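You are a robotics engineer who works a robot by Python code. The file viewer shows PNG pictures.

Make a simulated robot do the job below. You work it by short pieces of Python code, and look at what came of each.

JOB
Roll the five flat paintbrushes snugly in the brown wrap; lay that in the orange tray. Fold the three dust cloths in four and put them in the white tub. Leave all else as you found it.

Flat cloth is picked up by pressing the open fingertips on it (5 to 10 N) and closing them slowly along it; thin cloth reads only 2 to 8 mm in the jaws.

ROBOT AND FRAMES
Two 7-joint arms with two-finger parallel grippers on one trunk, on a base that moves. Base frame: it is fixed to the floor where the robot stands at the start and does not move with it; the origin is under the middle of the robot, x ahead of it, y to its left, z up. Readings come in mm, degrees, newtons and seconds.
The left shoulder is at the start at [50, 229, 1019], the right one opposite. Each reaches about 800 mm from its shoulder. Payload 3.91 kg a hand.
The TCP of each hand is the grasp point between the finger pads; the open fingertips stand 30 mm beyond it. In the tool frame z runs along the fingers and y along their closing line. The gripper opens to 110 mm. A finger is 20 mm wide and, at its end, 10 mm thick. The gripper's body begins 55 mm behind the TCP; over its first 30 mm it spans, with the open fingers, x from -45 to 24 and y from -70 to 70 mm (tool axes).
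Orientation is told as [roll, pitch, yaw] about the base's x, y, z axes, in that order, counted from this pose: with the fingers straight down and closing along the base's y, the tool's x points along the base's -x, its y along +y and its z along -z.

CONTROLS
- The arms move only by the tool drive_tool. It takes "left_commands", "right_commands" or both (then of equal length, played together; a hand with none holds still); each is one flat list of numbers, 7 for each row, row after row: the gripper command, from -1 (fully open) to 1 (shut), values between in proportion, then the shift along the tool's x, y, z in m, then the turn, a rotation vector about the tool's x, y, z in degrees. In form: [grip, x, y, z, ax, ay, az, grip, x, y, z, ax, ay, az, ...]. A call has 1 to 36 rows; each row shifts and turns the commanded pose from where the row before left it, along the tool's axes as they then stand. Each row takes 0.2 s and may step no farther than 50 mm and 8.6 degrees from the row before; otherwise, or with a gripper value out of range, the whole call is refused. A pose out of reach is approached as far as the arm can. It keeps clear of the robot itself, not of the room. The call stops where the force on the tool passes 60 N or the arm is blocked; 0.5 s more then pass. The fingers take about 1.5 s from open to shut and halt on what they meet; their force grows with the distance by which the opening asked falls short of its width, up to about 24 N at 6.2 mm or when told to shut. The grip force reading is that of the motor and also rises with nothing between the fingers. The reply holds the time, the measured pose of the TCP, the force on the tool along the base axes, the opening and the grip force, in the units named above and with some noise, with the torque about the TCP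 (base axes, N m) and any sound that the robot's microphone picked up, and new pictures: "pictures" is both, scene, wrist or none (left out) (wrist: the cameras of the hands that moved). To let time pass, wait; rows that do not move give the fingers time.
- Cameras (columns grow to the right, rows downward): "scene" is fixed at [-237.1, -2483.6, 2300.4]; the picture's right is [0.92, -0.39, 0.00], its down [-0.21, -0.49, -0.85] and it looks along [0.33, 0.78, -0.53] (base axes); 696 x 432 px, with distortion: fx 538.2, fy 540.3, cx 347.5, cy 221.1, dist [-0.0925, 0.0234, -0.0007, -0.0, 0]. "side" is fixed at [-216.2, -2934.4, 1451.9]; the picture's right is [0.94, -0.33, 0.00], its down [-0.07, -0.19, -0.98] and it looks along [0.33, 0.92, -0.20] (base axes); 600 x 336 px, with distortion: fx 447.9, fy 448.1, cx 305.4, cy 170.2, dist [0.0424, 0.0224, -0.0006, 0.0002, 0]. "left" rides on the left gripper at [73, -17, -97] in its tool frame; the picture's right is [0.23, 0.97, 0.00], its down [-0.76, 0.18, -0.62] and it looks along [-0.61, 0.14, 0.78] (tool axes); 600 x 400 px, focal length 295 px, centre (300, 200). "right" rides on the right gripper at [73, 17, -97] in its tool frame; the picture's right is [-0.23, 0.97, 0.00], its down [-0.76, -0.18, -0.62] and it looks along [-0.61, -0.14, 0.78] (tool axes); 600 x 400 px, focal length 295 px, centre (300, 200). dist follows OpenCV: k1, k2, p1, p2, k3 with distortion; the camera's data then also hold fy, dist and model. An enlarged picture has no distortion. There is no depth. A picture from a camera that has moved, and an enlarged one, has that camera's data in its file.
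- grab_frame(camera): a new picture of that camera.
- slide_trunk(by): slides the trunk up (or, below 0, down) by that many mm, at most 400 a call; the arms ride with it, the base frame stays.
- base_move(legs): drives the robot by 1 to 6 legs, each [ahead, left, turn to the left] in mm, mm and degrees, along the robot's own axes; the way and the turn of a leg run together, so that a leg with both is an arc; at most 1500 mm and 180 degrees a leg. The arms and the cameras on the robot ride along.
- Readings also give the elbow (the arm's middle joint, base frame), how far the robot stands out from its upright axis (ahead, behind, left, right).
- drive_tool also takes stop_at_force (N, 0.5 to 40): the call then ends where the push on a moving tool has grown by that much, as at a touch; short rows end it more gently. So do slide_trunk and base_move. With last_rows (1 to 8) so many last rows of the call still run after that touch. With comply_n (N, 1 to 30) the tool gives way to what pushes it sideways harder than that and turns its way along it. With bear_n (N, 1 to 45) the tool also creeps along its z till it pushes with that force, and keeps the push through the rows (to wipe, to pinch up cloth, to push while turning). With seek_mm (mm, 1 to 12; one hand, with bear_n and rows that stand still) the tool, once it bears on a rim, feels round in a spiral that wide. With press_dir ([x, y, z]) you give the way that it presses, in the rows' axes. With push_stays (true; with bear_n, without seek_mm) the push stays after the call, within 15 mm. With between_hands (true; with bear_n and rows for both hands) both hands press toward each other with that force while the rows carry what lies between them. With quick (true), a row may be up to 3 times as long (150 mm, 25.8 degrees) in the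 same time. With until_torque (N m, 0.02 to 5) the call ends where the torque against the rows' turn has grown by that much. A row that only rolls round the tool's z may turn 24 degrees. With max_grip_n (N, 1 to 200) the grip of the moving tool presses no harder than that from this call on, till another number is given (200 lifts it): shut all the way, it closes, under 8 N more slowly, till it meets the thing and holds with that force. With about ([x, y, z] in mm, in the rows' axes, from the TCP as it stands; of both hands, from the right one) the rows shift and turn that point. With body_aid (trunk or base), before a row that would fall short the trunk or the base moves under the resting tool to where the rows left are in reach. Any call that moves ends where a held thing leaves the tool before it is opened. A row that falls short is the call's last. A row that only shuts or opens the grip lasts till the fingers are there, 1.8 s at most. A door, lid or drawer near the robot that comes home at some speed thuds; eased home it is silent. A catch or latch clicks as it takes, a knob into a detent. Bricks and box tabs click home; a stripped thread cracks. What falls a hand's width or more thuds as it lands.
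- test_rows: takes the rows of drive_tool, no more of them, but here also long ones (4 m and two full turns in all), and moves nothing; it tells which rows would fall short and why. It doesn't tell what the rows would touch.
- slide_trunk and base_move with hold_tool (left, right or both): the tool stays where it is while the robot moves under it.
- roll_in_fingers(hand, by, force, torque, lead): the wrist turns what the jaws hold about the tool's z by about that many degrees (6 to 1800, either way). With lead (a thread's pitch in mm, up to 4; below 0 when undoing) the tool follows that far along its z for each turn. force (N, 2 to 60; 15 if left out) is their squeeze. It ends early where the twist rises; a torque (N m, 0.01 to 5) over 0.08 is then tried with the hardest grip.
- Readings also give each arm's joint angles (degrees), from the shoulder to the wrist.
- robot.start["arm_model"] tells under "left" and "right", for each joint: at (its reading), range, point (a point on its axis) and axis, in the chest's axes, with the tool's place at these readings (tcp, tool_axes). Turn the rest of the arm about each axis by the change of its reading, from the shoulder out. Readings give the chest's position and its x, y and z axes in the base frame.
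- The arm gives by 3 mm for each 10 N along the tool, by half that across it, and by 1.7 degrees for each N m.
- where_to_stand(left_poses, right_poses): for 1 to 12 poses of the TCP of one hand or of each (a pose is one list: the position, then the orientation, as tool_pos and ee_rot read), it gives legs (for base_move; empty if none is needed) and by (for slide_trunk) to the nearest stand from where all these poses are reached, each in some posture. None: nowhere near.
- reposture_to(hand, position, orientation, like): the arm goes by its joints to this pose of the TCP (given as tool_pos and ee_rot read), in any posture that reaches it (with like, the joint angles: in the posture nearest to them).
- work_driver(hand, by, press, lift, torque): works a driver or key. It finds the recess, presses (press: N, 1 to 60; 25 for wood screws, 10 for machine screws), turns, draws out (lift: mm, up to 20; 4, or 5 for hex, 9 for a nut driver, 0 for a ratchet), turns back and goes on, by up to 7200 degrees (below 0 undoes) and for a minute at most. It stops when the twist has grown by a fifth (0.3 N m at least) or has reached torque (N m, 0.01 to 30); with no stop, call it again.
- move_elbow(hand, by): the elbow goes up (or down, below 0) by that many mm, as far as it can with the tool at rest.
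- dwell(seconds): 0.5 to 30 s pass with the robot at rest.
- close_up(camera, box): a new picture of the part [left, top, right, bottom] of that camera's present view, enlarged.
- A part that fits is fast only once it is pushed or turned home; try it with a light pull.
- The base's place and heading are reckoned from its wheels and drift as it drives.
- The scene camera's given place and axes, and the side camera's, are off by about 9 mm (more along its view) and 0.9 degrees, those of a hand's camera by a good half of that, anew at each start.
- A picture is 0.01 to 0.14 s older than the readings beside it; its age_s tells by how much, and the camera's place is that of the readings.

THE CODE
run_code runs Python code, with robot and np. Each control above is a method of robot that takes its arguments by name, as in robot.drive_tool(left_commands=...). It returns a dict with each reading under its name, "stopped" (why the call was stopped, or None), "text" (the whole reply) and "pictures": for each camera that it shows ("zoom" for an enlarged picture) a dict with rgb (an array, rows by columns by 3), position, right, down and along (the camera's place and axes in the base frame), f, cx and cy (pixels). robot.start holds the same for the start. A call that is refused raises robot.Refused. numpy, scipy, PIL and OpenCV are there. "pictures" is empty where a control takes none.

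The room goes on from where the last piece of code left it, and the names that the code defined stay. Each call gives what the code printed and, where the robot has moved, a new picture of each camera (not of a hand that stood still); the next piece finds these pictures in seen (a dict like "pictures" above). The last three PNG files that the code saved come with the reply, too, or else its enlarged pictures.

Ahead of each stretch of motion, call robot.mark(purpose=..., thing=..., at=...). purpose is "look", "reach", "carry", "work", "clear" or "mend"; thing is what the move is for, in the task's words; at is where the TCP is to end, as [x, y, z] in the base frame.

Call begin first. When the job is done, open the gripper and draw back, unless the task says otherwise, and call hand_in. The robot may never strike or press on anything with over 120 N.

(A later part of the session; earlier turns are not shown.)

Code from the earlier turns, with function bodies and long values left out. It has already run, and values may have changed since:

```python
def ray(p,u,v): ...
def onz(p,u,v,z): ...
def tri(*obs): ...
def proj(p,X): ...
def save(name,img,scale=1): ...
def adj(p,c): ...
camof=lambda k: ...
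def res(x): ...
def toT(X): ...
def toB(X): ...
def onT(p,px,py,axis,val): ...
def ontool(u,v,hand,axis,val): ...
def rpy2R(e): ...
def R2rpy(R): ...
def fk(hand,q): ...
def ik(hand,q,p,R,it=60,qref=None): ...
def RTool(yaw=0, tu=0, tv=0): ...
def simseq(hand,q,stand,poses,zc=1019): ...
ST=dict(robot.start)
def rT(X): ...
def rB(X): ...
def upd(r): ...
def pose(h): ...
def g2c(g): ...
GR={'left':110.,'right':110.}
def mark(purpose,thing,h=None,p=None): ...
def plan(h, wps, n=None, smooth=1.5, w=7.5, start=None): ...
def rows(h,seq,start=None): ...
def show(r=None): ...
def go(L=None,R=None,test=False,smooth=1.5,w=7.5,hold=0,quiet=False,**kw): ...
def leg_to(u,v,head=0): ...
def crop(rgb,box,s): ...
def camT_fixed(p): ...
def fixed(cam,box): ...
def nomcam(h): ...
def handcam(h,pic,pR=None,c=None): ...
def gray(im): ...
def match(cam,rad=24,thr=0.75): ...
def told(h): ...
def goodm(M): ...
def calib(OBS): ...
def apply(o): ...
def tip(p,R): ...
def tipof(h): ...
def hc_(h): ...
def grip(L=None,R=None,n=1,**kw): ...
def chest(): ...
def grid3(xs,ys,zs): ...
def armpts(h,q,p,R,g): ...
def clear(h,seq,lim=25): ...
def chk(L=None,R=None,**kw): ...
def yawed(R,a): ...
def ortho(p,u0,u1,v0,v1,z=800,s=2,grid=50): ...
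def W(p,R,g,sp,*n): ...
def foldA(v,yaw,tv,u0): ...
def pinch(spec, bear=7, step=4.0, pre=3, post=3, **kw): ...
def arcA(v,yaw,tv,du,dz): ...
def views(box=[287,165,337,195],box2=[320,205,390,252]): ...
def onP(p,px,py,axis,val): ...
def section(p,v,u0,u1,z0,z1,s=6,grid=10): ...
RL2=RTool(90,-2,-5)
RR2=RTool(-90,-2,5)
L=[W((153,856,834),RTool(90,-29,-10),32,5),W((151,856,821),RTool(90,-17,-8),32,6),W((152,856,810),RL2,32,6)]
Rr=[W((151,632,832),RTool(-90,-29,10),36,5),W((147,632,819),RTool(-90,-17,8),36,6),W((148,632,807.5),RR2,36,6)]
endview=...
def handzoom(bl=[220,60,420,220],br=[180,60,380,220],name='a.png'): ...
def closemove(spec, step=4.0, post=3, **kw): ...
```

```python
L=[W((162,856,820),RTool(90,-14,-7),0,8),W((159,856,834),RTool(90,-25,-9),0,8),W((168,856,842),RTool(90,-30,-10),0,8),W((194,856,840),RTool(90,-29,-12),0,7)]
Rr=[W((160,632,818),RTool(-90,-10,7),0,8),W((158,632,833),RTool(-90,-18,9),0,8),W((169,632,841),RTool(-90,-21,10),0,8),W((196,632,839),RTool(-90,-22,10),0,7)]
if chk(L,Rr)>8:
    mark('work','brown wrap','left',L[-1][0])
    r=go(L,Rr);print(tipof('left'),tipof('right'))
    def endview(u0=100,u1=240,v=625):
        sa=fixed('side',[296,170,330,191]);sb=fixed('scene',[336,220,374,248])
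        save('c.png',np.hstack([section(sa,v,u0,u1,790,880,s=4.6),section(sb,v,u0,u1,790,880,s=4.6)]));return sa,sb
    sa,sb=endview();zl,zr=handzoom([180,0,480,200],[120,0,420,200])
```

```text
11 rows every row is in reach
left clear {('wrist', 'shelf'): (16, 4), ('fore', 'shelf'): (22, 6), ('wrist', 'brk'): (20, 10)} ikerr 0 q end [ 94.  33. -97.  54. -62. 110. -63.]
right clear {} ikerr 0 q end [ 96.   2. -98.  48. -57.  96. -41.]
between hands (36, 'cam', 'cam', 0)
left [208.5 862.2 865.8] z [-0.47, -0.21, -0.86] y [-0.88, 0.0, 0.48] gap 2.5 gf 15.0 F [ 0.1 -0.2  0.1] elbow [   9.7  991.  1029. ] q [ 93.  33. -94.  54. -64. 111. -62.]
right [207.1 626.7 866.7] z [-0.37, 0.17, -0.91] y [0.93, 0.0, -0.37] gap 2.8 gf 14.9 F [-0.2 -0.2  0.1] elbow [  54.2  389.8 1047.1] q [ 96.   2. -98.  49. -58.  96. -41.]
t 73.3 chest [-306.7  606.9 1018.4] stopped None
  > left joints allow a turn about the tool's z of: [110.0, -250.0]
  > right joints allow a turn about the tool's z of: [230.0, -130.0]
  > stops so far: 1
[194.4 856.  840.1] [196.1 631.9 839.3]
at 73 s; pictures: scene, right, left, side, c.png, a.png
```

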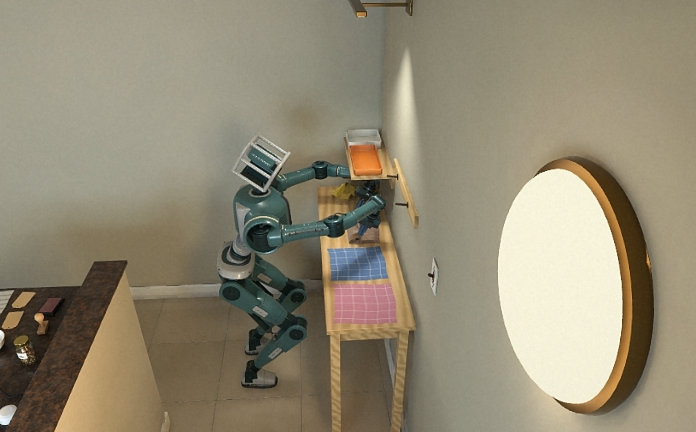

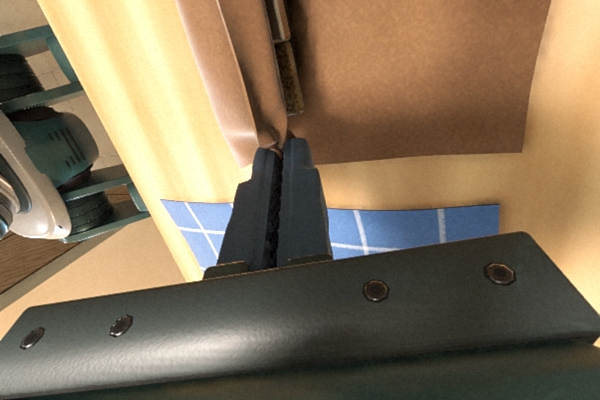

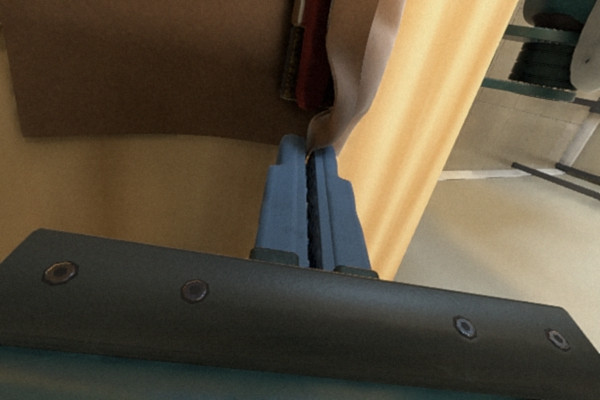

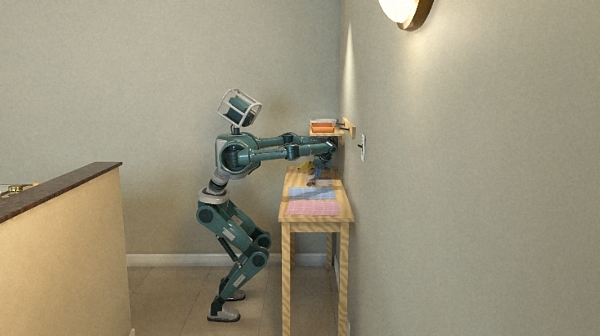

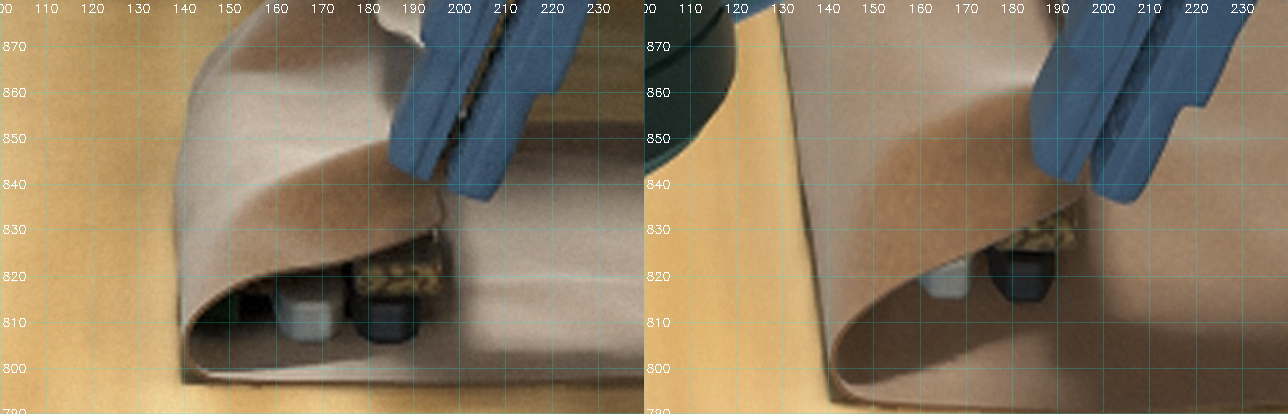

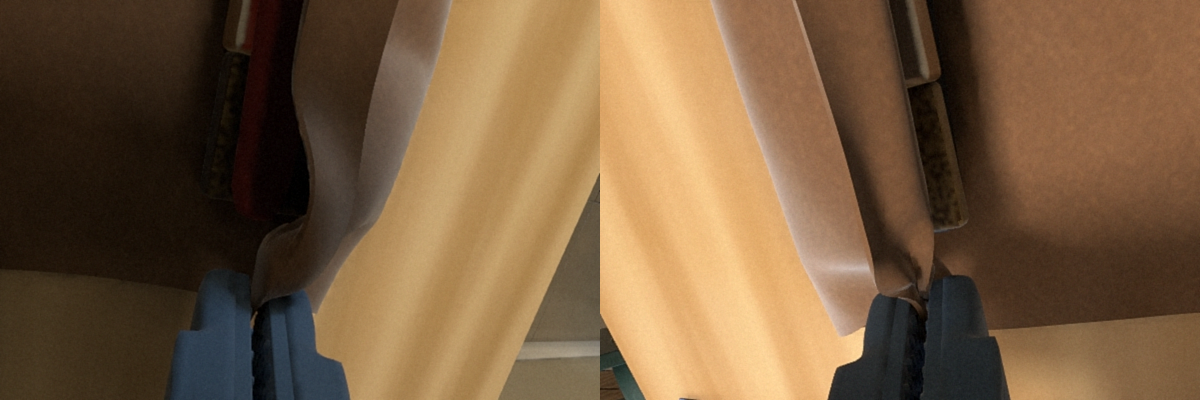

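```python
for nm,c,pts in(('L',zl,[(200,190,801),(233,190,810),(262,215,819),(222,45,801),(245,45,810)]),('R',zr,[(368,225,810),(340,80,810),(335,228,819)])):
    for x,y,z in pts:print(nm,(x,y),onz(c,x,y,z-(1.5 if nm=='R' else 0)))
cl,cr=hc_('left'),hc_('right')
save('a.png',np.hstack([ortho(cl,110,320,740,900,z=801,s=3.5,grid=10),ortho(cr,110,320,590,750,z=799.5,s=3.5,grid=10)]))
```

```text
L (200, 190) [191.7 835.3 801. ]
L (233, 190) [186.7 832.8 810. ]
L (262, 215) [181.9 836.7 819. ]
L (222, 45) [192.9 799.9 801. ]
L (245, 45) [191.7 799.3 810. ]
R (368, 225) [197.  645.9 808.5]
R (340, 80) [197.7 681.9 808.5]
R (335, 228) [191.5 648.3 817.5]
at 73 s; pictures: a.png
```

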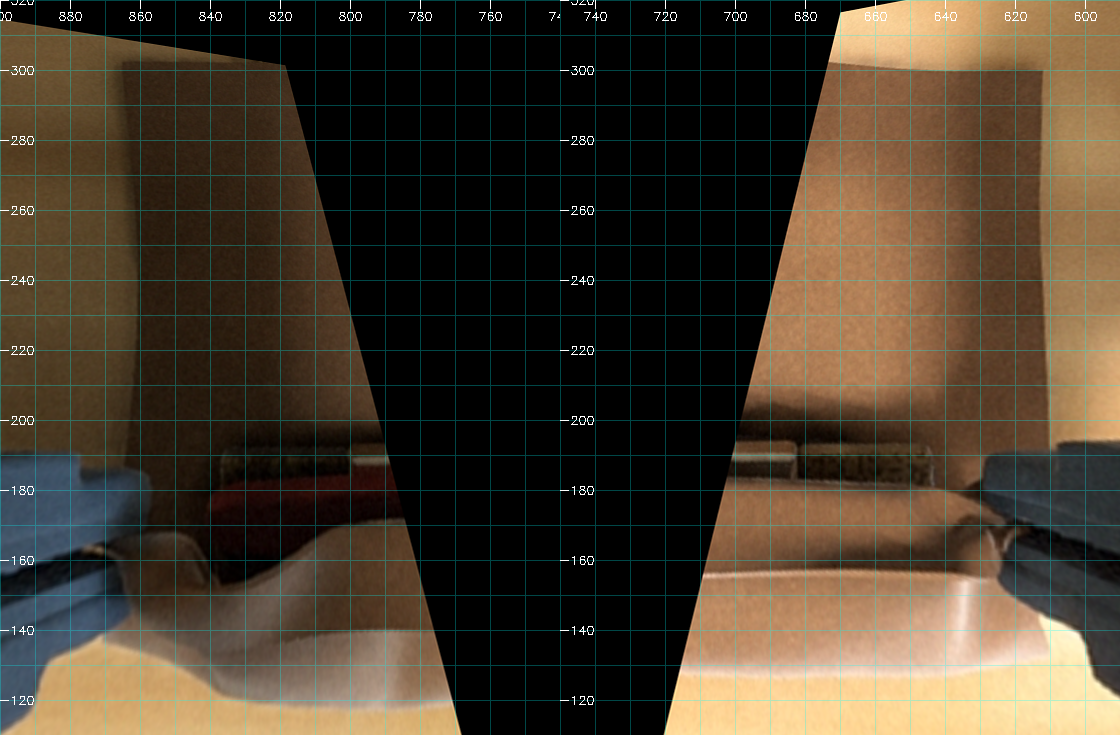

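```python
L=[W((207,856,831),RTool(90,-27,-12),0,6),W((210,856,820),RTool(90,-26,-11),0,6),W((207,856,810),RTool(90,-26,-10),0,5)]
Rr=[W((211,632,830),RTool(-90,-22,10),0,6),W((214,632,818),RTool(-90,-22,10),0,6),W((211,632,807.5),RTool(-90,-22,10),0,5)]
if chk(L,Rr)>8:
    mark('work','brown wrap','left',L[-1][0])
    r=go(L,Rr);print(tipof('left'),tipof('right'))
    sa,sb=endview();zl,zr=handzoom([180,0,480,200],[120,0,420,200])
```

```text
9 rows every row is in reach
left clear {('wrist', 'shelf'): (18, 0), ('wrist', 'brk'): (17, 3)} ikerr 0 q end [ 90.  32. -93.  53. -69. 108. -65.]
right clear {} ikerr 0 q end [ 92.  -1. -99.  40. -60.  95. -46.]
between hands (59, 'cam', 'cam', 7)
left [220.1 861.6 836. ] z [-0.43, -0.18, -0.88] y [-0.9, -0.0, 0.44] gap 2.5 gf 14.6 F [ 0.1 -0.3  0.1] elbow [  14.6  983.2 1019. ] q [ 90.  32. -95.  52. -68. 107. -65.]
right [222.5 627.  835.1] z [-0.37, 0.18, -0.91] y [0.93, -0.01, -0.38] gap 2.8 gf 14.7 F [0.9 0.1 0.2] elbow [  53.9  409.6 1026.9] q [ 92.  -2. -99.  40. -60.  96. -46.]
t 75.5 chest [-306.7  606.9 1018.4] stopped None
  > left joints allow a turn about the tool's z of: [110.0, -250.0]
  > right joints allow a turn about the tool's z of: [230.0, -130.0]
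  > stops so far: 1
[207.1 856.2 809.5] [211.4 632.2 807.7]
at 76 s; pictures: scene, right, left, side, c.png, a.png
```

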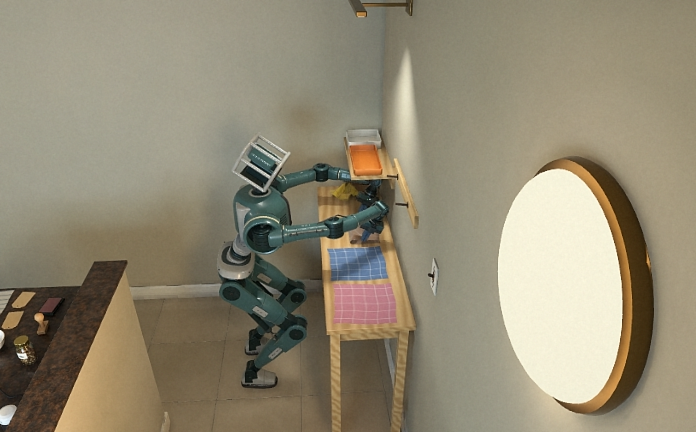

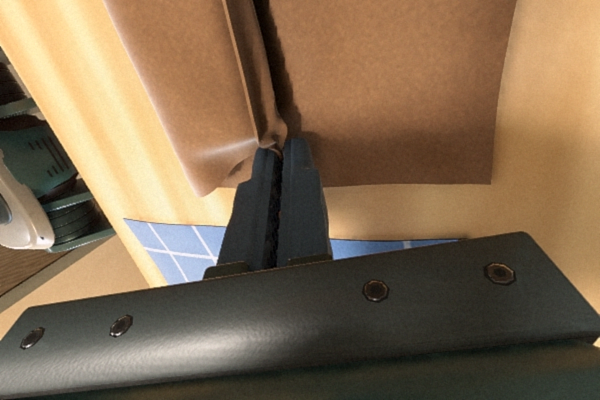

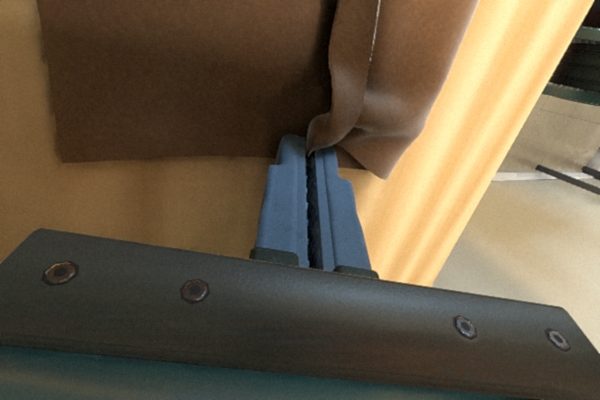

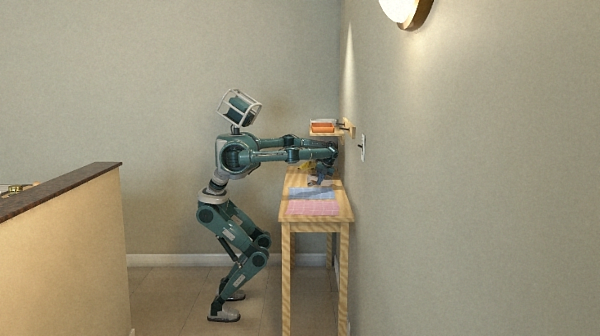

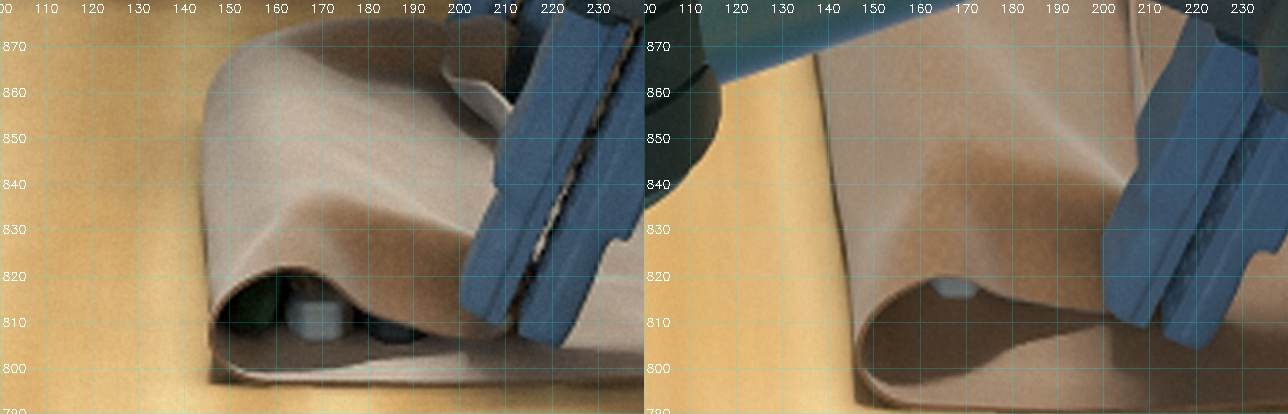

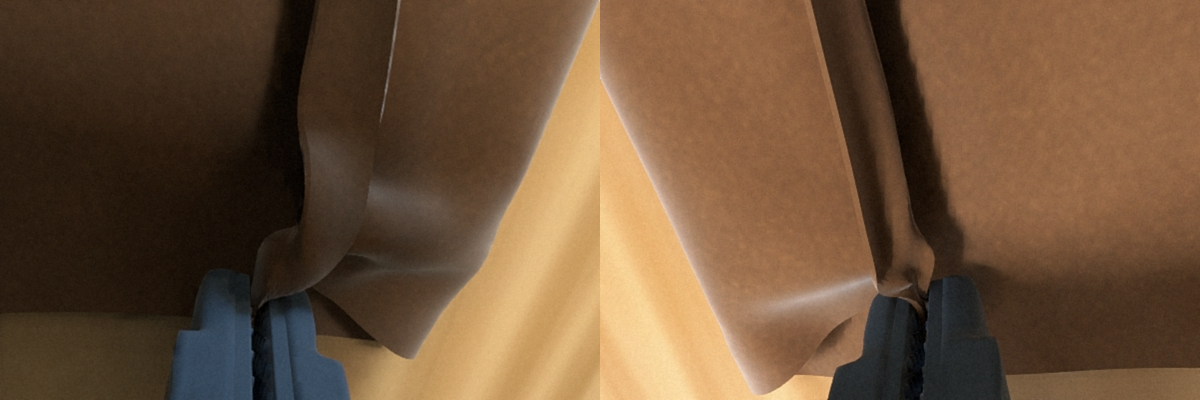

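```python
RL3=RTool(90,-1.5,-5);RR3=RTool(-90,-1.5,6)
L=[W((217,856,811),RTool(90,-25,-10),24,4),W((245,854,818),RTool(90,-16,-8),24,12),W((291,850,816),RL3,24,15)]
Rr=[W((221,632,809),RTool(-90,-21,10),24,4),W((247,630,816),RTool(-90,-13,8),24,12),W((289,627,814),RR3,24,15)]
if chk(L,Rr)>8:
    mark('reach','brown wrap','left',L[-1][0])
    r=go(L,Rr);print(tipof('left'),tipof('right'))
    sa,sb=endview()
    cl,cr=hc_('left'),hc_('right')
    save('a.png',np.hstack([ortho(cl,150,330,760,900,z=801,s=4,grid=10),ortho(cr,150,330,590,730,z=799.5,s=4,grid=10)]))
```

```text
9 rows every row is in reach
left clear {('wrist', 'brk'): (12, 5), ('wrist', 'shelf'): (19, 6), ('fore', 'shelf'): (20, 8)} ikerr 0 q end [ 93.  31. -94.  56. -81.  89. -65.]
right clear {} ikerr 0 q end [  96.   -5. -103.   36.  -70.   84.  -50.]
between hands (35, 'cam', 'cam', 8)
left [292.3 852.1 846.2] z [-0.03, -0.08, -1.0] y [-1.0, 0.0, 0.03] gap 24.2 gf 0.1 F [ 0.1 -0.4 -0.1] elbow [  16.1  978.5 1039.9] q [ 95.  30. -97.  56. -79.  88. -66.]
right [289.3 624.5 843.8] z [-0.02, 0.11, -0.99] y [1.0, 0.01, -0.02] gap 24.5 gf 0.1 F [ 0.5 -0.5  0.1] elbow [  51.3  423.8 1045. ] q [  96.   -4. -103.   37.  -70.   84.  -50.]
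t 78.0 chest [-306.7  606.9 1018.9] stopped None
  > left joints allow a turn about the tool's z of: [100.0, -240.0]
  > right joints allow a turn about the tool's z of: [230.0, -120.0]
  > stops so far: 1
[291.5 849.6 816.3] [288.6 627.7 814. ]
at 78 s; pictures: scene, right, left, side, c.png, a.png
```

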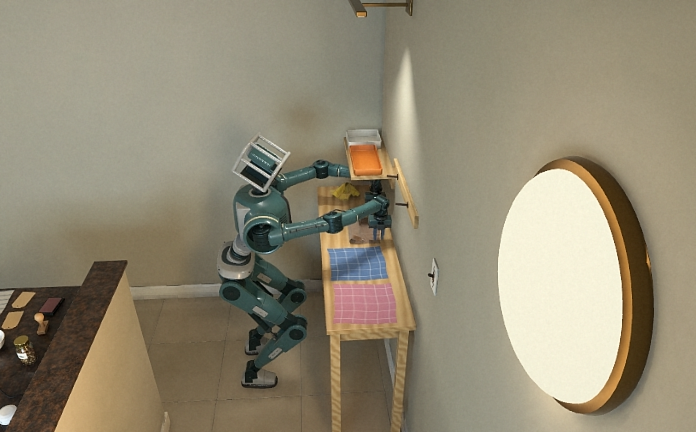

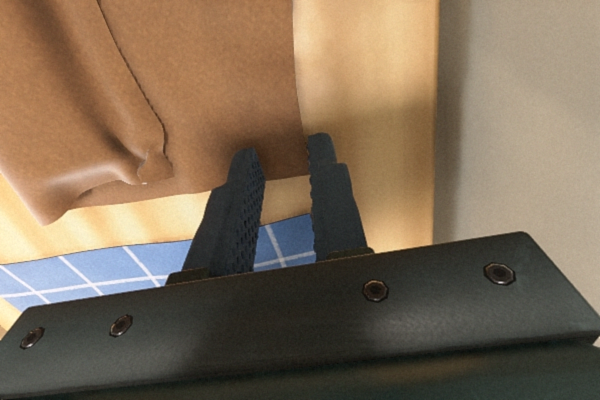

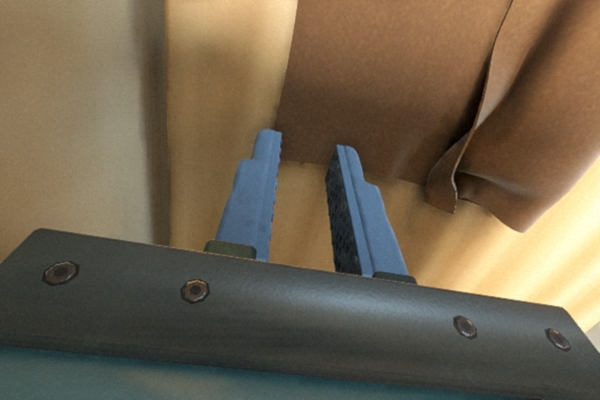

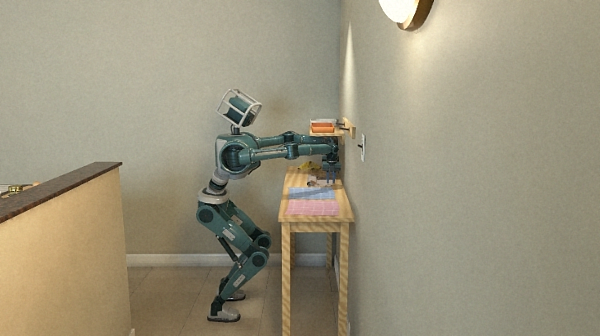

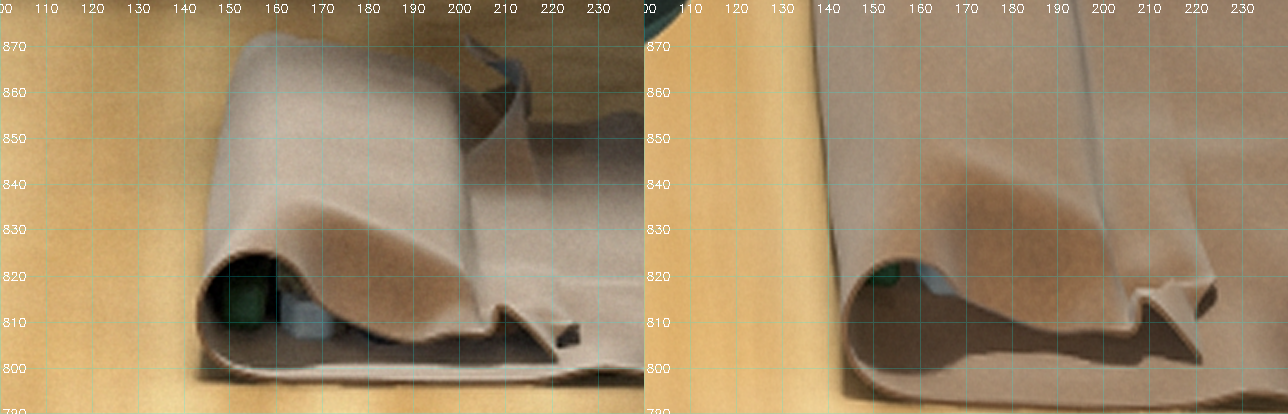

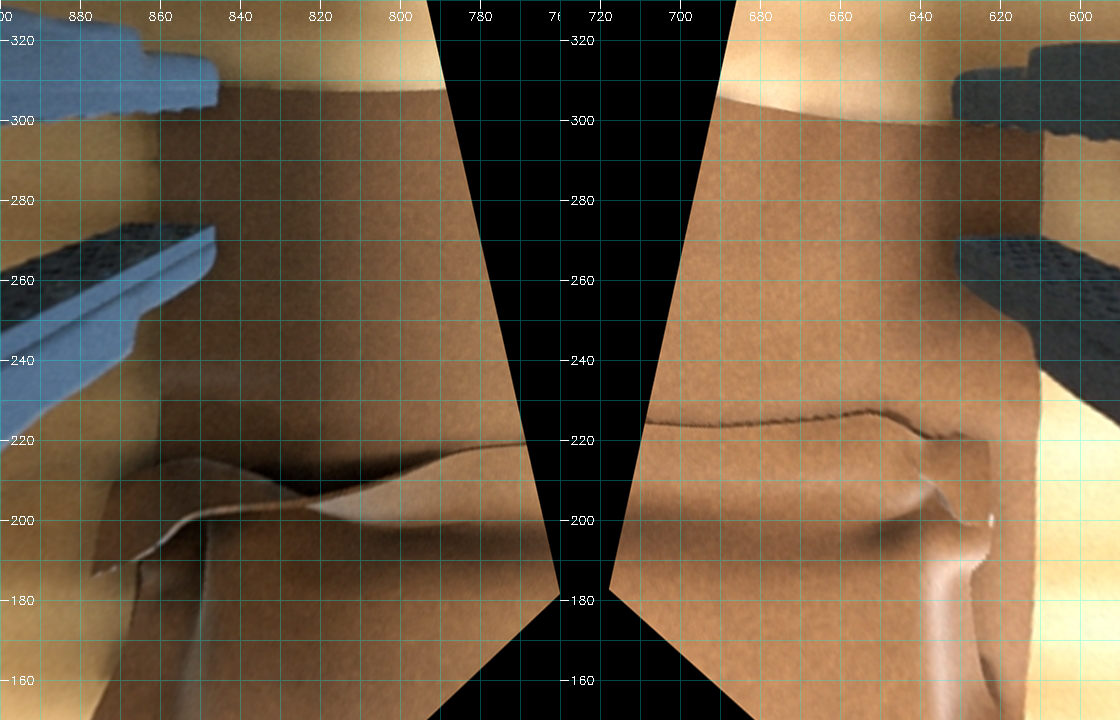

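```python
RLt=RTool(90,0,-18);RRt=RTool(-90,0,18)
L=[W((255,828,829),RTool(90,0,-14),24,18),W((231,814,828),RLt,24,15),W((229,814,807),RLt,24,8),W((223,814,806.7),RLt,24,4)]
Rr=[W((256,648,828),RTool(-90,0,14),24,18),W((234,662,827),RLt@np.eye(3) if False else RRt,24,15),W((232,662,805.2),RRt,24,8),W((226,662,805),RRt,24,4)]
if chk(L,Rr)>8:
    mark('work','brown wrap','left',L[-1][0])
    r=go(L,Rr);print(tipof('left'),tipof('right'))
    sa,sb=endview()
```

```text
10 rows every row is in reach
left clear {('wrist', 'shelf'): (10, 2), ('wrist', 'brk'): (22, 0), ('fore', 'shelf'): (14, 2)} ikerr 0 q end [ 92.  46. -93.  83. -74.  78. -56.]
right clear {} ikerr 0 q end [  96.   10. -101.   69.  -71.   68.  -34.]
between hands (29, 'cam', 'cam', 9)
left [222.4 823.2 834.9] z [0.0, -0.31, -0.95] y [-1.0, -0.0, -0.0] gap 24.2 gf 0.0 F [ 0.1 -0.3  0.3] elbow [ -31.2 1047.1 1022.9] q [ 91.  46. -92.  83. -74.  78. -55.]
right [225.9 652.6 833.8] z [-0.0, 0.31, -0.95] y [1.0, -0.0, -0.0] gap 24.5 gf 0.0 F [0.8 0.4 0.3] elbow [  53.2  349.2 1050.8] q [  96.    9. -102.   69.  -70.   67.  -34.]
t 80.2 chest [-306.9  606.9 1020. ] stopped None
  > left joints allow a turn about the tool's z of: [110.0, -230.0]
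  > right joints allow a turn about the tool's z of: [230.0, -140.0]
  > stops so far: 1
[222.4 813.9 806.4] [225.9 661.8 805.2]
at 80 s; pictures: scene, right, left, side, c.png
```

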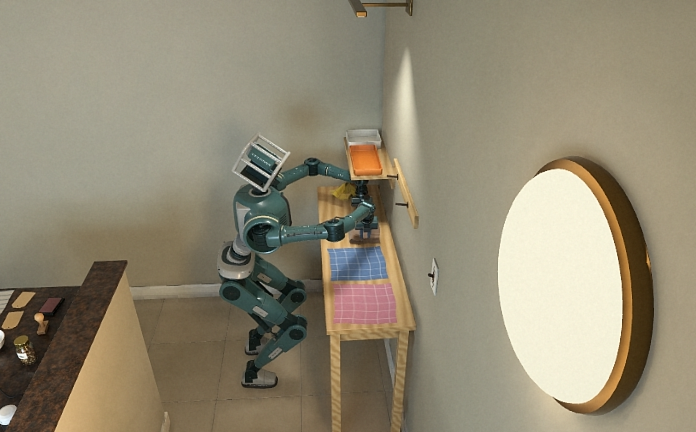

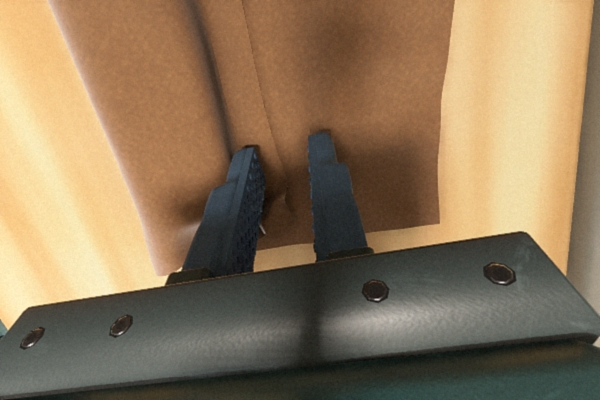

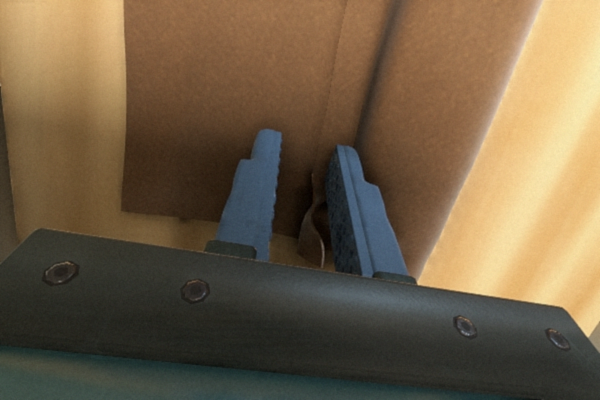

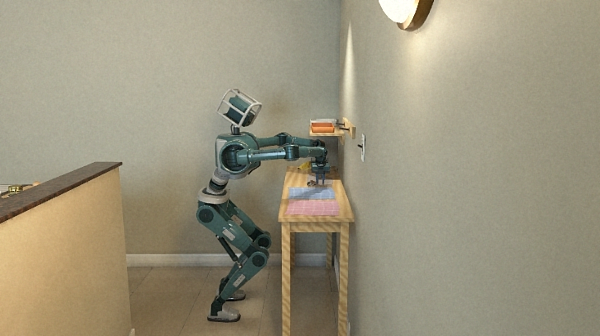

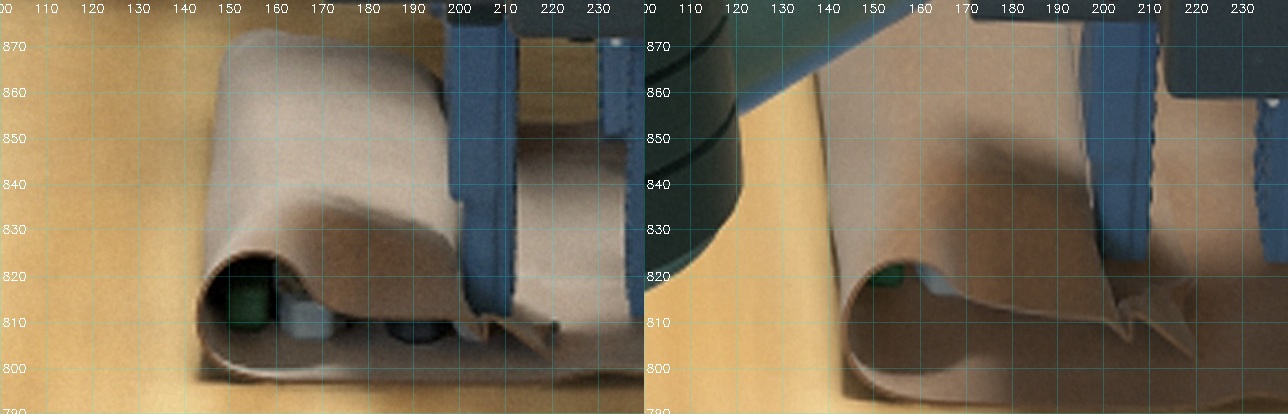

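```python
L=[W((213.5,814,806.7),RLt,24,3)];Rr=[W((217,662,805.2),RRt,24,3)]
mark('work','brown wrap','left',L[-1][0])
r=go(L,Rr);print(tipof('left'),tipof('right'))
sa,sb=endview()
cl,cr=hc_('left'),hc_('right')
save('a.png',np.hstack([ortho(cl,120,330,740,900,z=801,s=3.6,grid=10),ortho(cr,120,330,590,750,z=799.5,s=3.6,grid=10)]))
```

```text
left [213.2 823.6 835.2] z [0.0, -0.31, -0.95] y [-1.0, -0.0, -0.0] gap 24.2 gf 0.1 F [ 0.7 -0.4  0.2] elbow [ -36.6 1053.5 1023. ] q [ 91.  48. -92.  86. -75.  77. -54.]
right [217.4 651.8 834.1] z [0.0, 0.32, -0.95] y [1.0, 0.0, 0.0] gap 24.5 gf 0.0 F [0.9 0.6 0.1] elbow [  52.1  342.7 1051.9] q [  97.   11. -102.   72.  -71.   66.  -32.]
t 81.8 chest [-306.8  606.6 1020. ] stopped None
  > left joints allow a turn about the tool's z of: [120.0, -230.0]
  > right joints allow a turn about the tool's z of: [230.0, -140.0]
  > stops so far: 1
[213.3 814.3 806.7] [217.4 661.2 805.6]
at 82 s; pictures: scene, right, left, side, c.png, a.png
```

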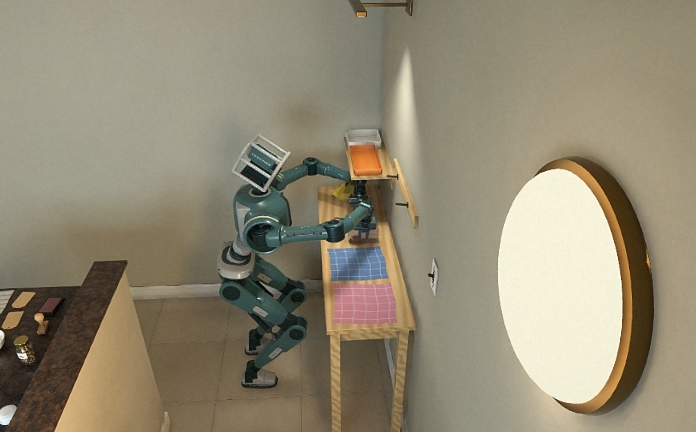

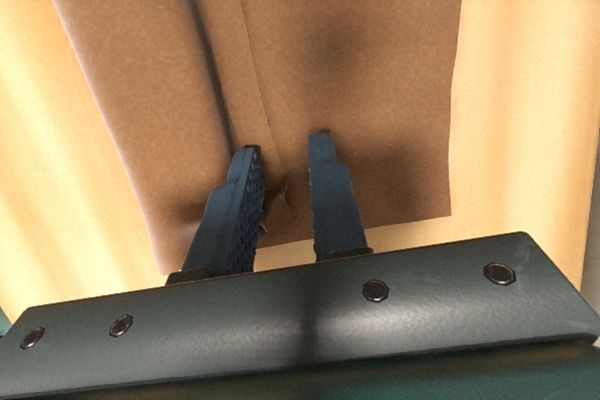

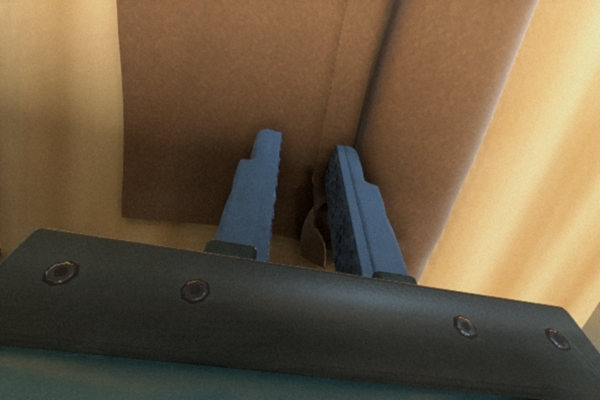

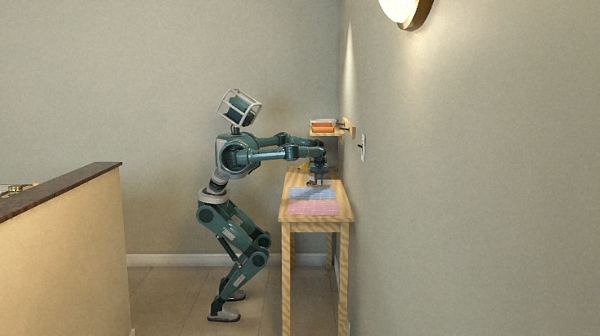

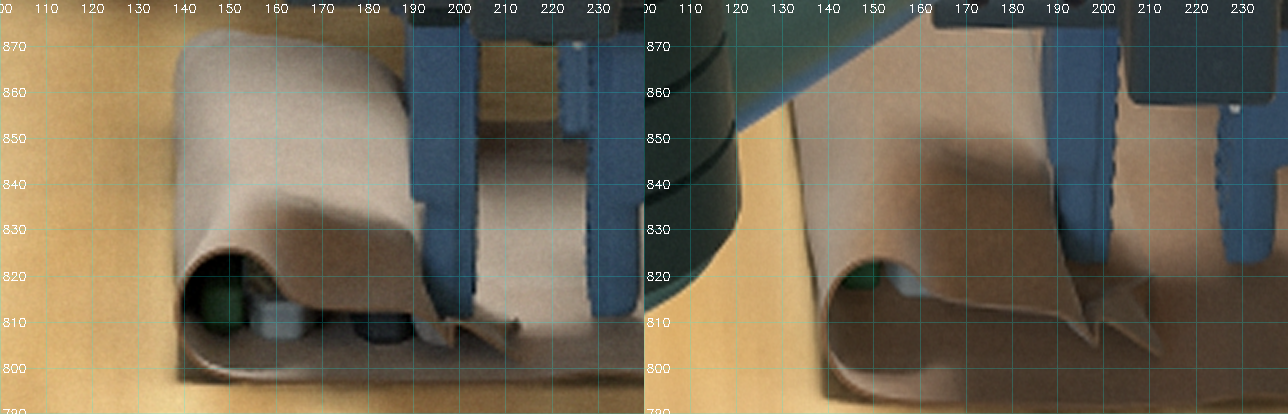

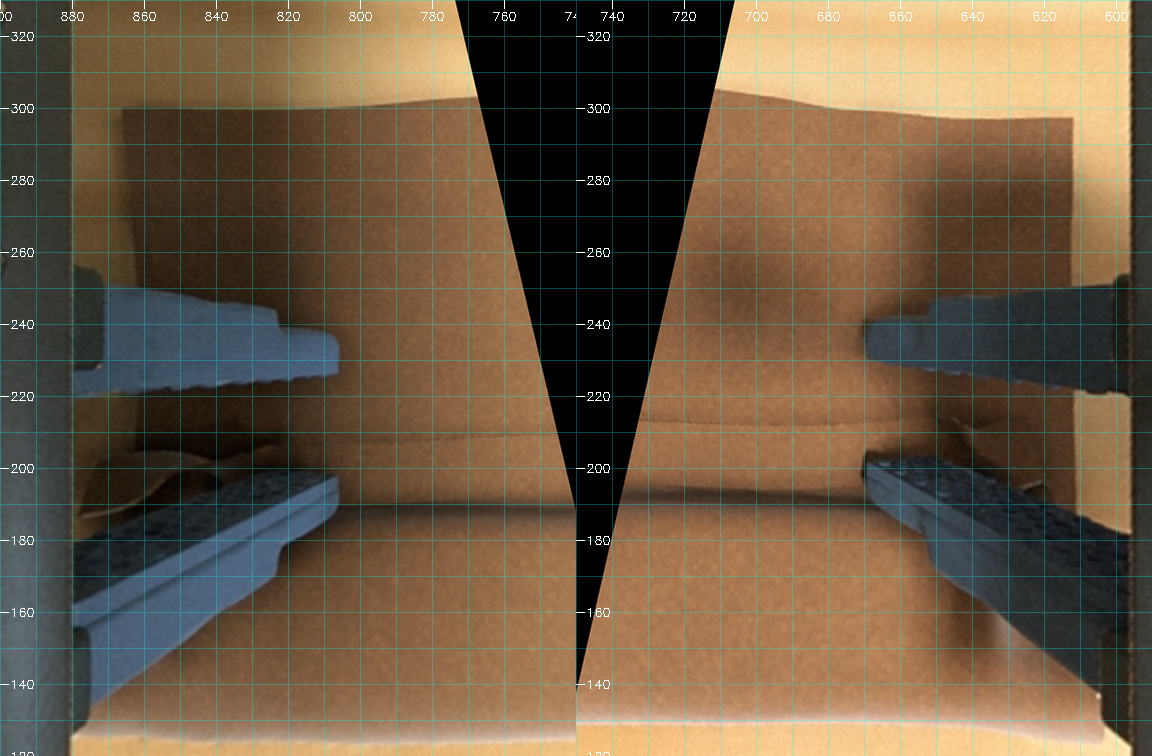

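```python
L=[W((199.5,814,807),RLt,24,3)];Rr=[W((203,662,805.6),RRt,24,3)]
mark('work','brown wrap','left',L[-1][0])
r=go(L,Rr);print(tipof('left'),tipof('right'))
sa,sb=endview()
cl,cr=hc_('left'),hc_('right')
save('a.png',np.hstack([ortho(cl,110,320,740,900,z=801,s=3.6,grid=10),ortho(cr,110,320,590,750,z=799.5,s=3.6,grid=10)]))
```

```text
left [199.7 823.6 835.2] z [-0.0, -0.31, -0.95] y [-1.0, -0.0, 0.0] gap 24.2 gf 0.1 F [ 0.5 -0.2  0.2] elbow [ -44.2 1060.5 1023. ] q [ 91.  49. -92.  89. -75.  77. -52.]
right [203.2 654.  833.6] z [-0.0, 0.3, -0.95] y [1.0, 0.0, 0.0] gap 24.5 gf 0.1 F [ 1.3  0.  -0.1] elbow [  51.2  339.2 1055.9] q [  98.   11. -102.   76.  -72.   66.  -29.]
t 83.5 chest [-306.8  606.8 1020. ] stopped None
  > left joints allow a turn about the tool's z of: [120.0, -230.0]
  > right joints allow a turn about the tool's z of: [230.0, -140.0]
  > stops so far: 1
[199.5 814.2 806.7] [203.2 663.1 805. ]
at 84 s; pictures: scene, right, left, side, c.png, a.png
```

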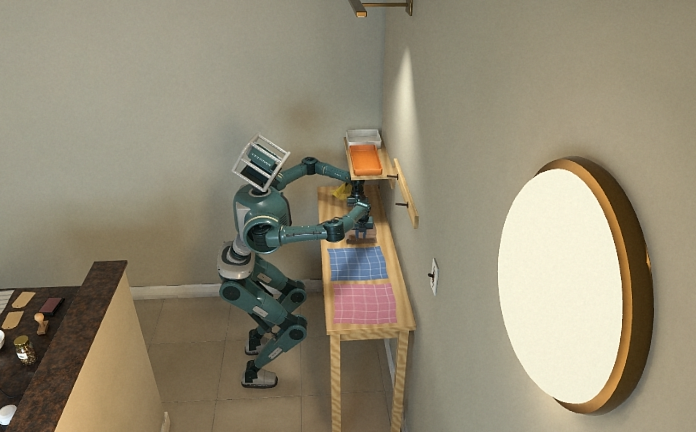

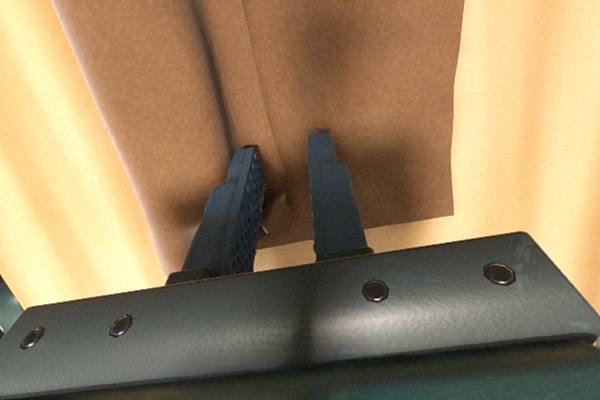

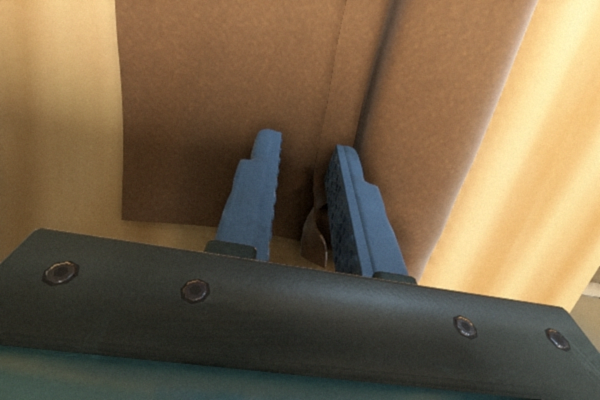

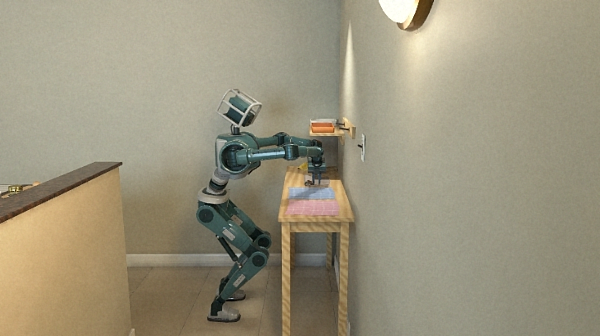

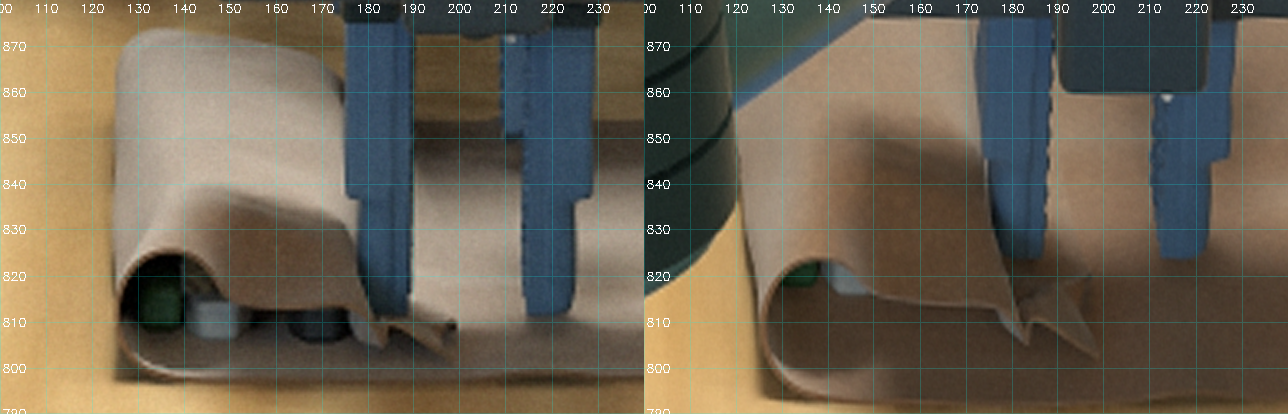

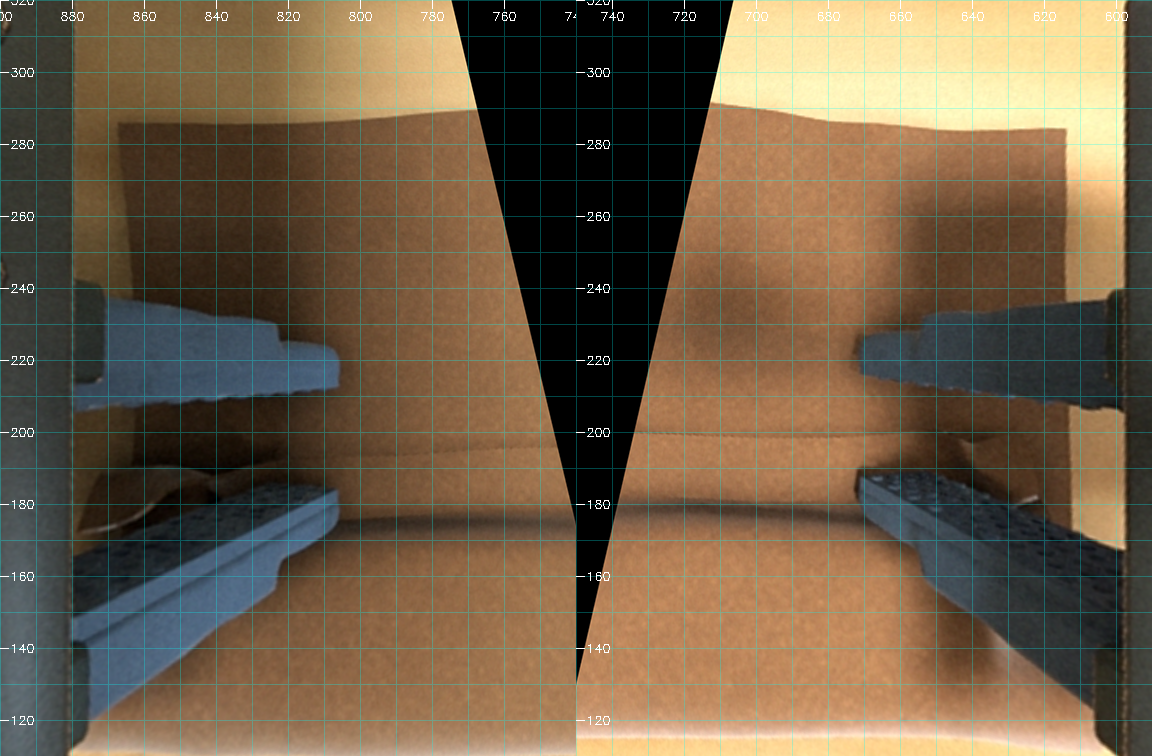

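```python
L=[W((212,815,815),RTool(90,0,-16),24,10),W((275.5,852,813),RL3,24,22),W((275.5,852,803.3),RL3,24,6)]
Rr=[W((215,662,813),RTool(-90,0,16),24,10),W((273.5,629,811),RR3,24,22),W((273.5,629,801.8),RR3,24,6)]
if chk(L,Rr)>8:
    mark('reach','brown wrap','left',L[-1][0])
    r=go(L,Rr);print(tipof('left'),tipof('right'))
    cl,cr=hc_('left'),hc_('right')
    save('a.png',np.hstack([ortho(cl,150,320,780,900,z=801,s=5,grid=10),ortho(cr,150,320,590,710,z=799.5,s=5,grid=10)]))
```

```text
8 rows every row is in reach
left clear {('wrist', 'shelf'): (22, 3), ('fore', 'shelf'): (21, 4)} ikerr 0 q end [ 93.  34. -96.  63. -80.  86. -62.]
right clear {} ikerr 0 q end [  96.   -1. -105.   45.  -70.   81.  -45.]
between hands (22, 'cam', 'cam', 1)
left [276.4 853.3 833.4] z [-0.03, -0.09, -1.0] y [-1.0, 0.0, 0.03] gap 24.2 gf 0.0 F [ 0.2 -0.3  0. ] elbow [   7.3  995.7 1032. ] q [ 93.  34. -96.  63. -81.  87. -63.]
right [273.6 625.4 831.4] z [-0.03, 0.11, -0.99] y [1.0, -0.0, -0.03] gap 24.5 gf 0.1 F [0.6 0.1 0.2] elbow [  53.6  404.4 1046.9] q [  96.   -1. -104.   46.  -70.   81.  -45.]
t 85.5 chest [-306.8  606.8 1020. ] stopped None
  > left joints allow a turn about the tool's z of: [110.0, -240.0]
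  > right joints allow a turn about the tool's z of: [220.0, -120.0]
  > stops so far: 1
[275.5 850.8 803.5] [272.8 628.7 801.6]
at 86 s; pictures: scene, right, left, side, a.png
```

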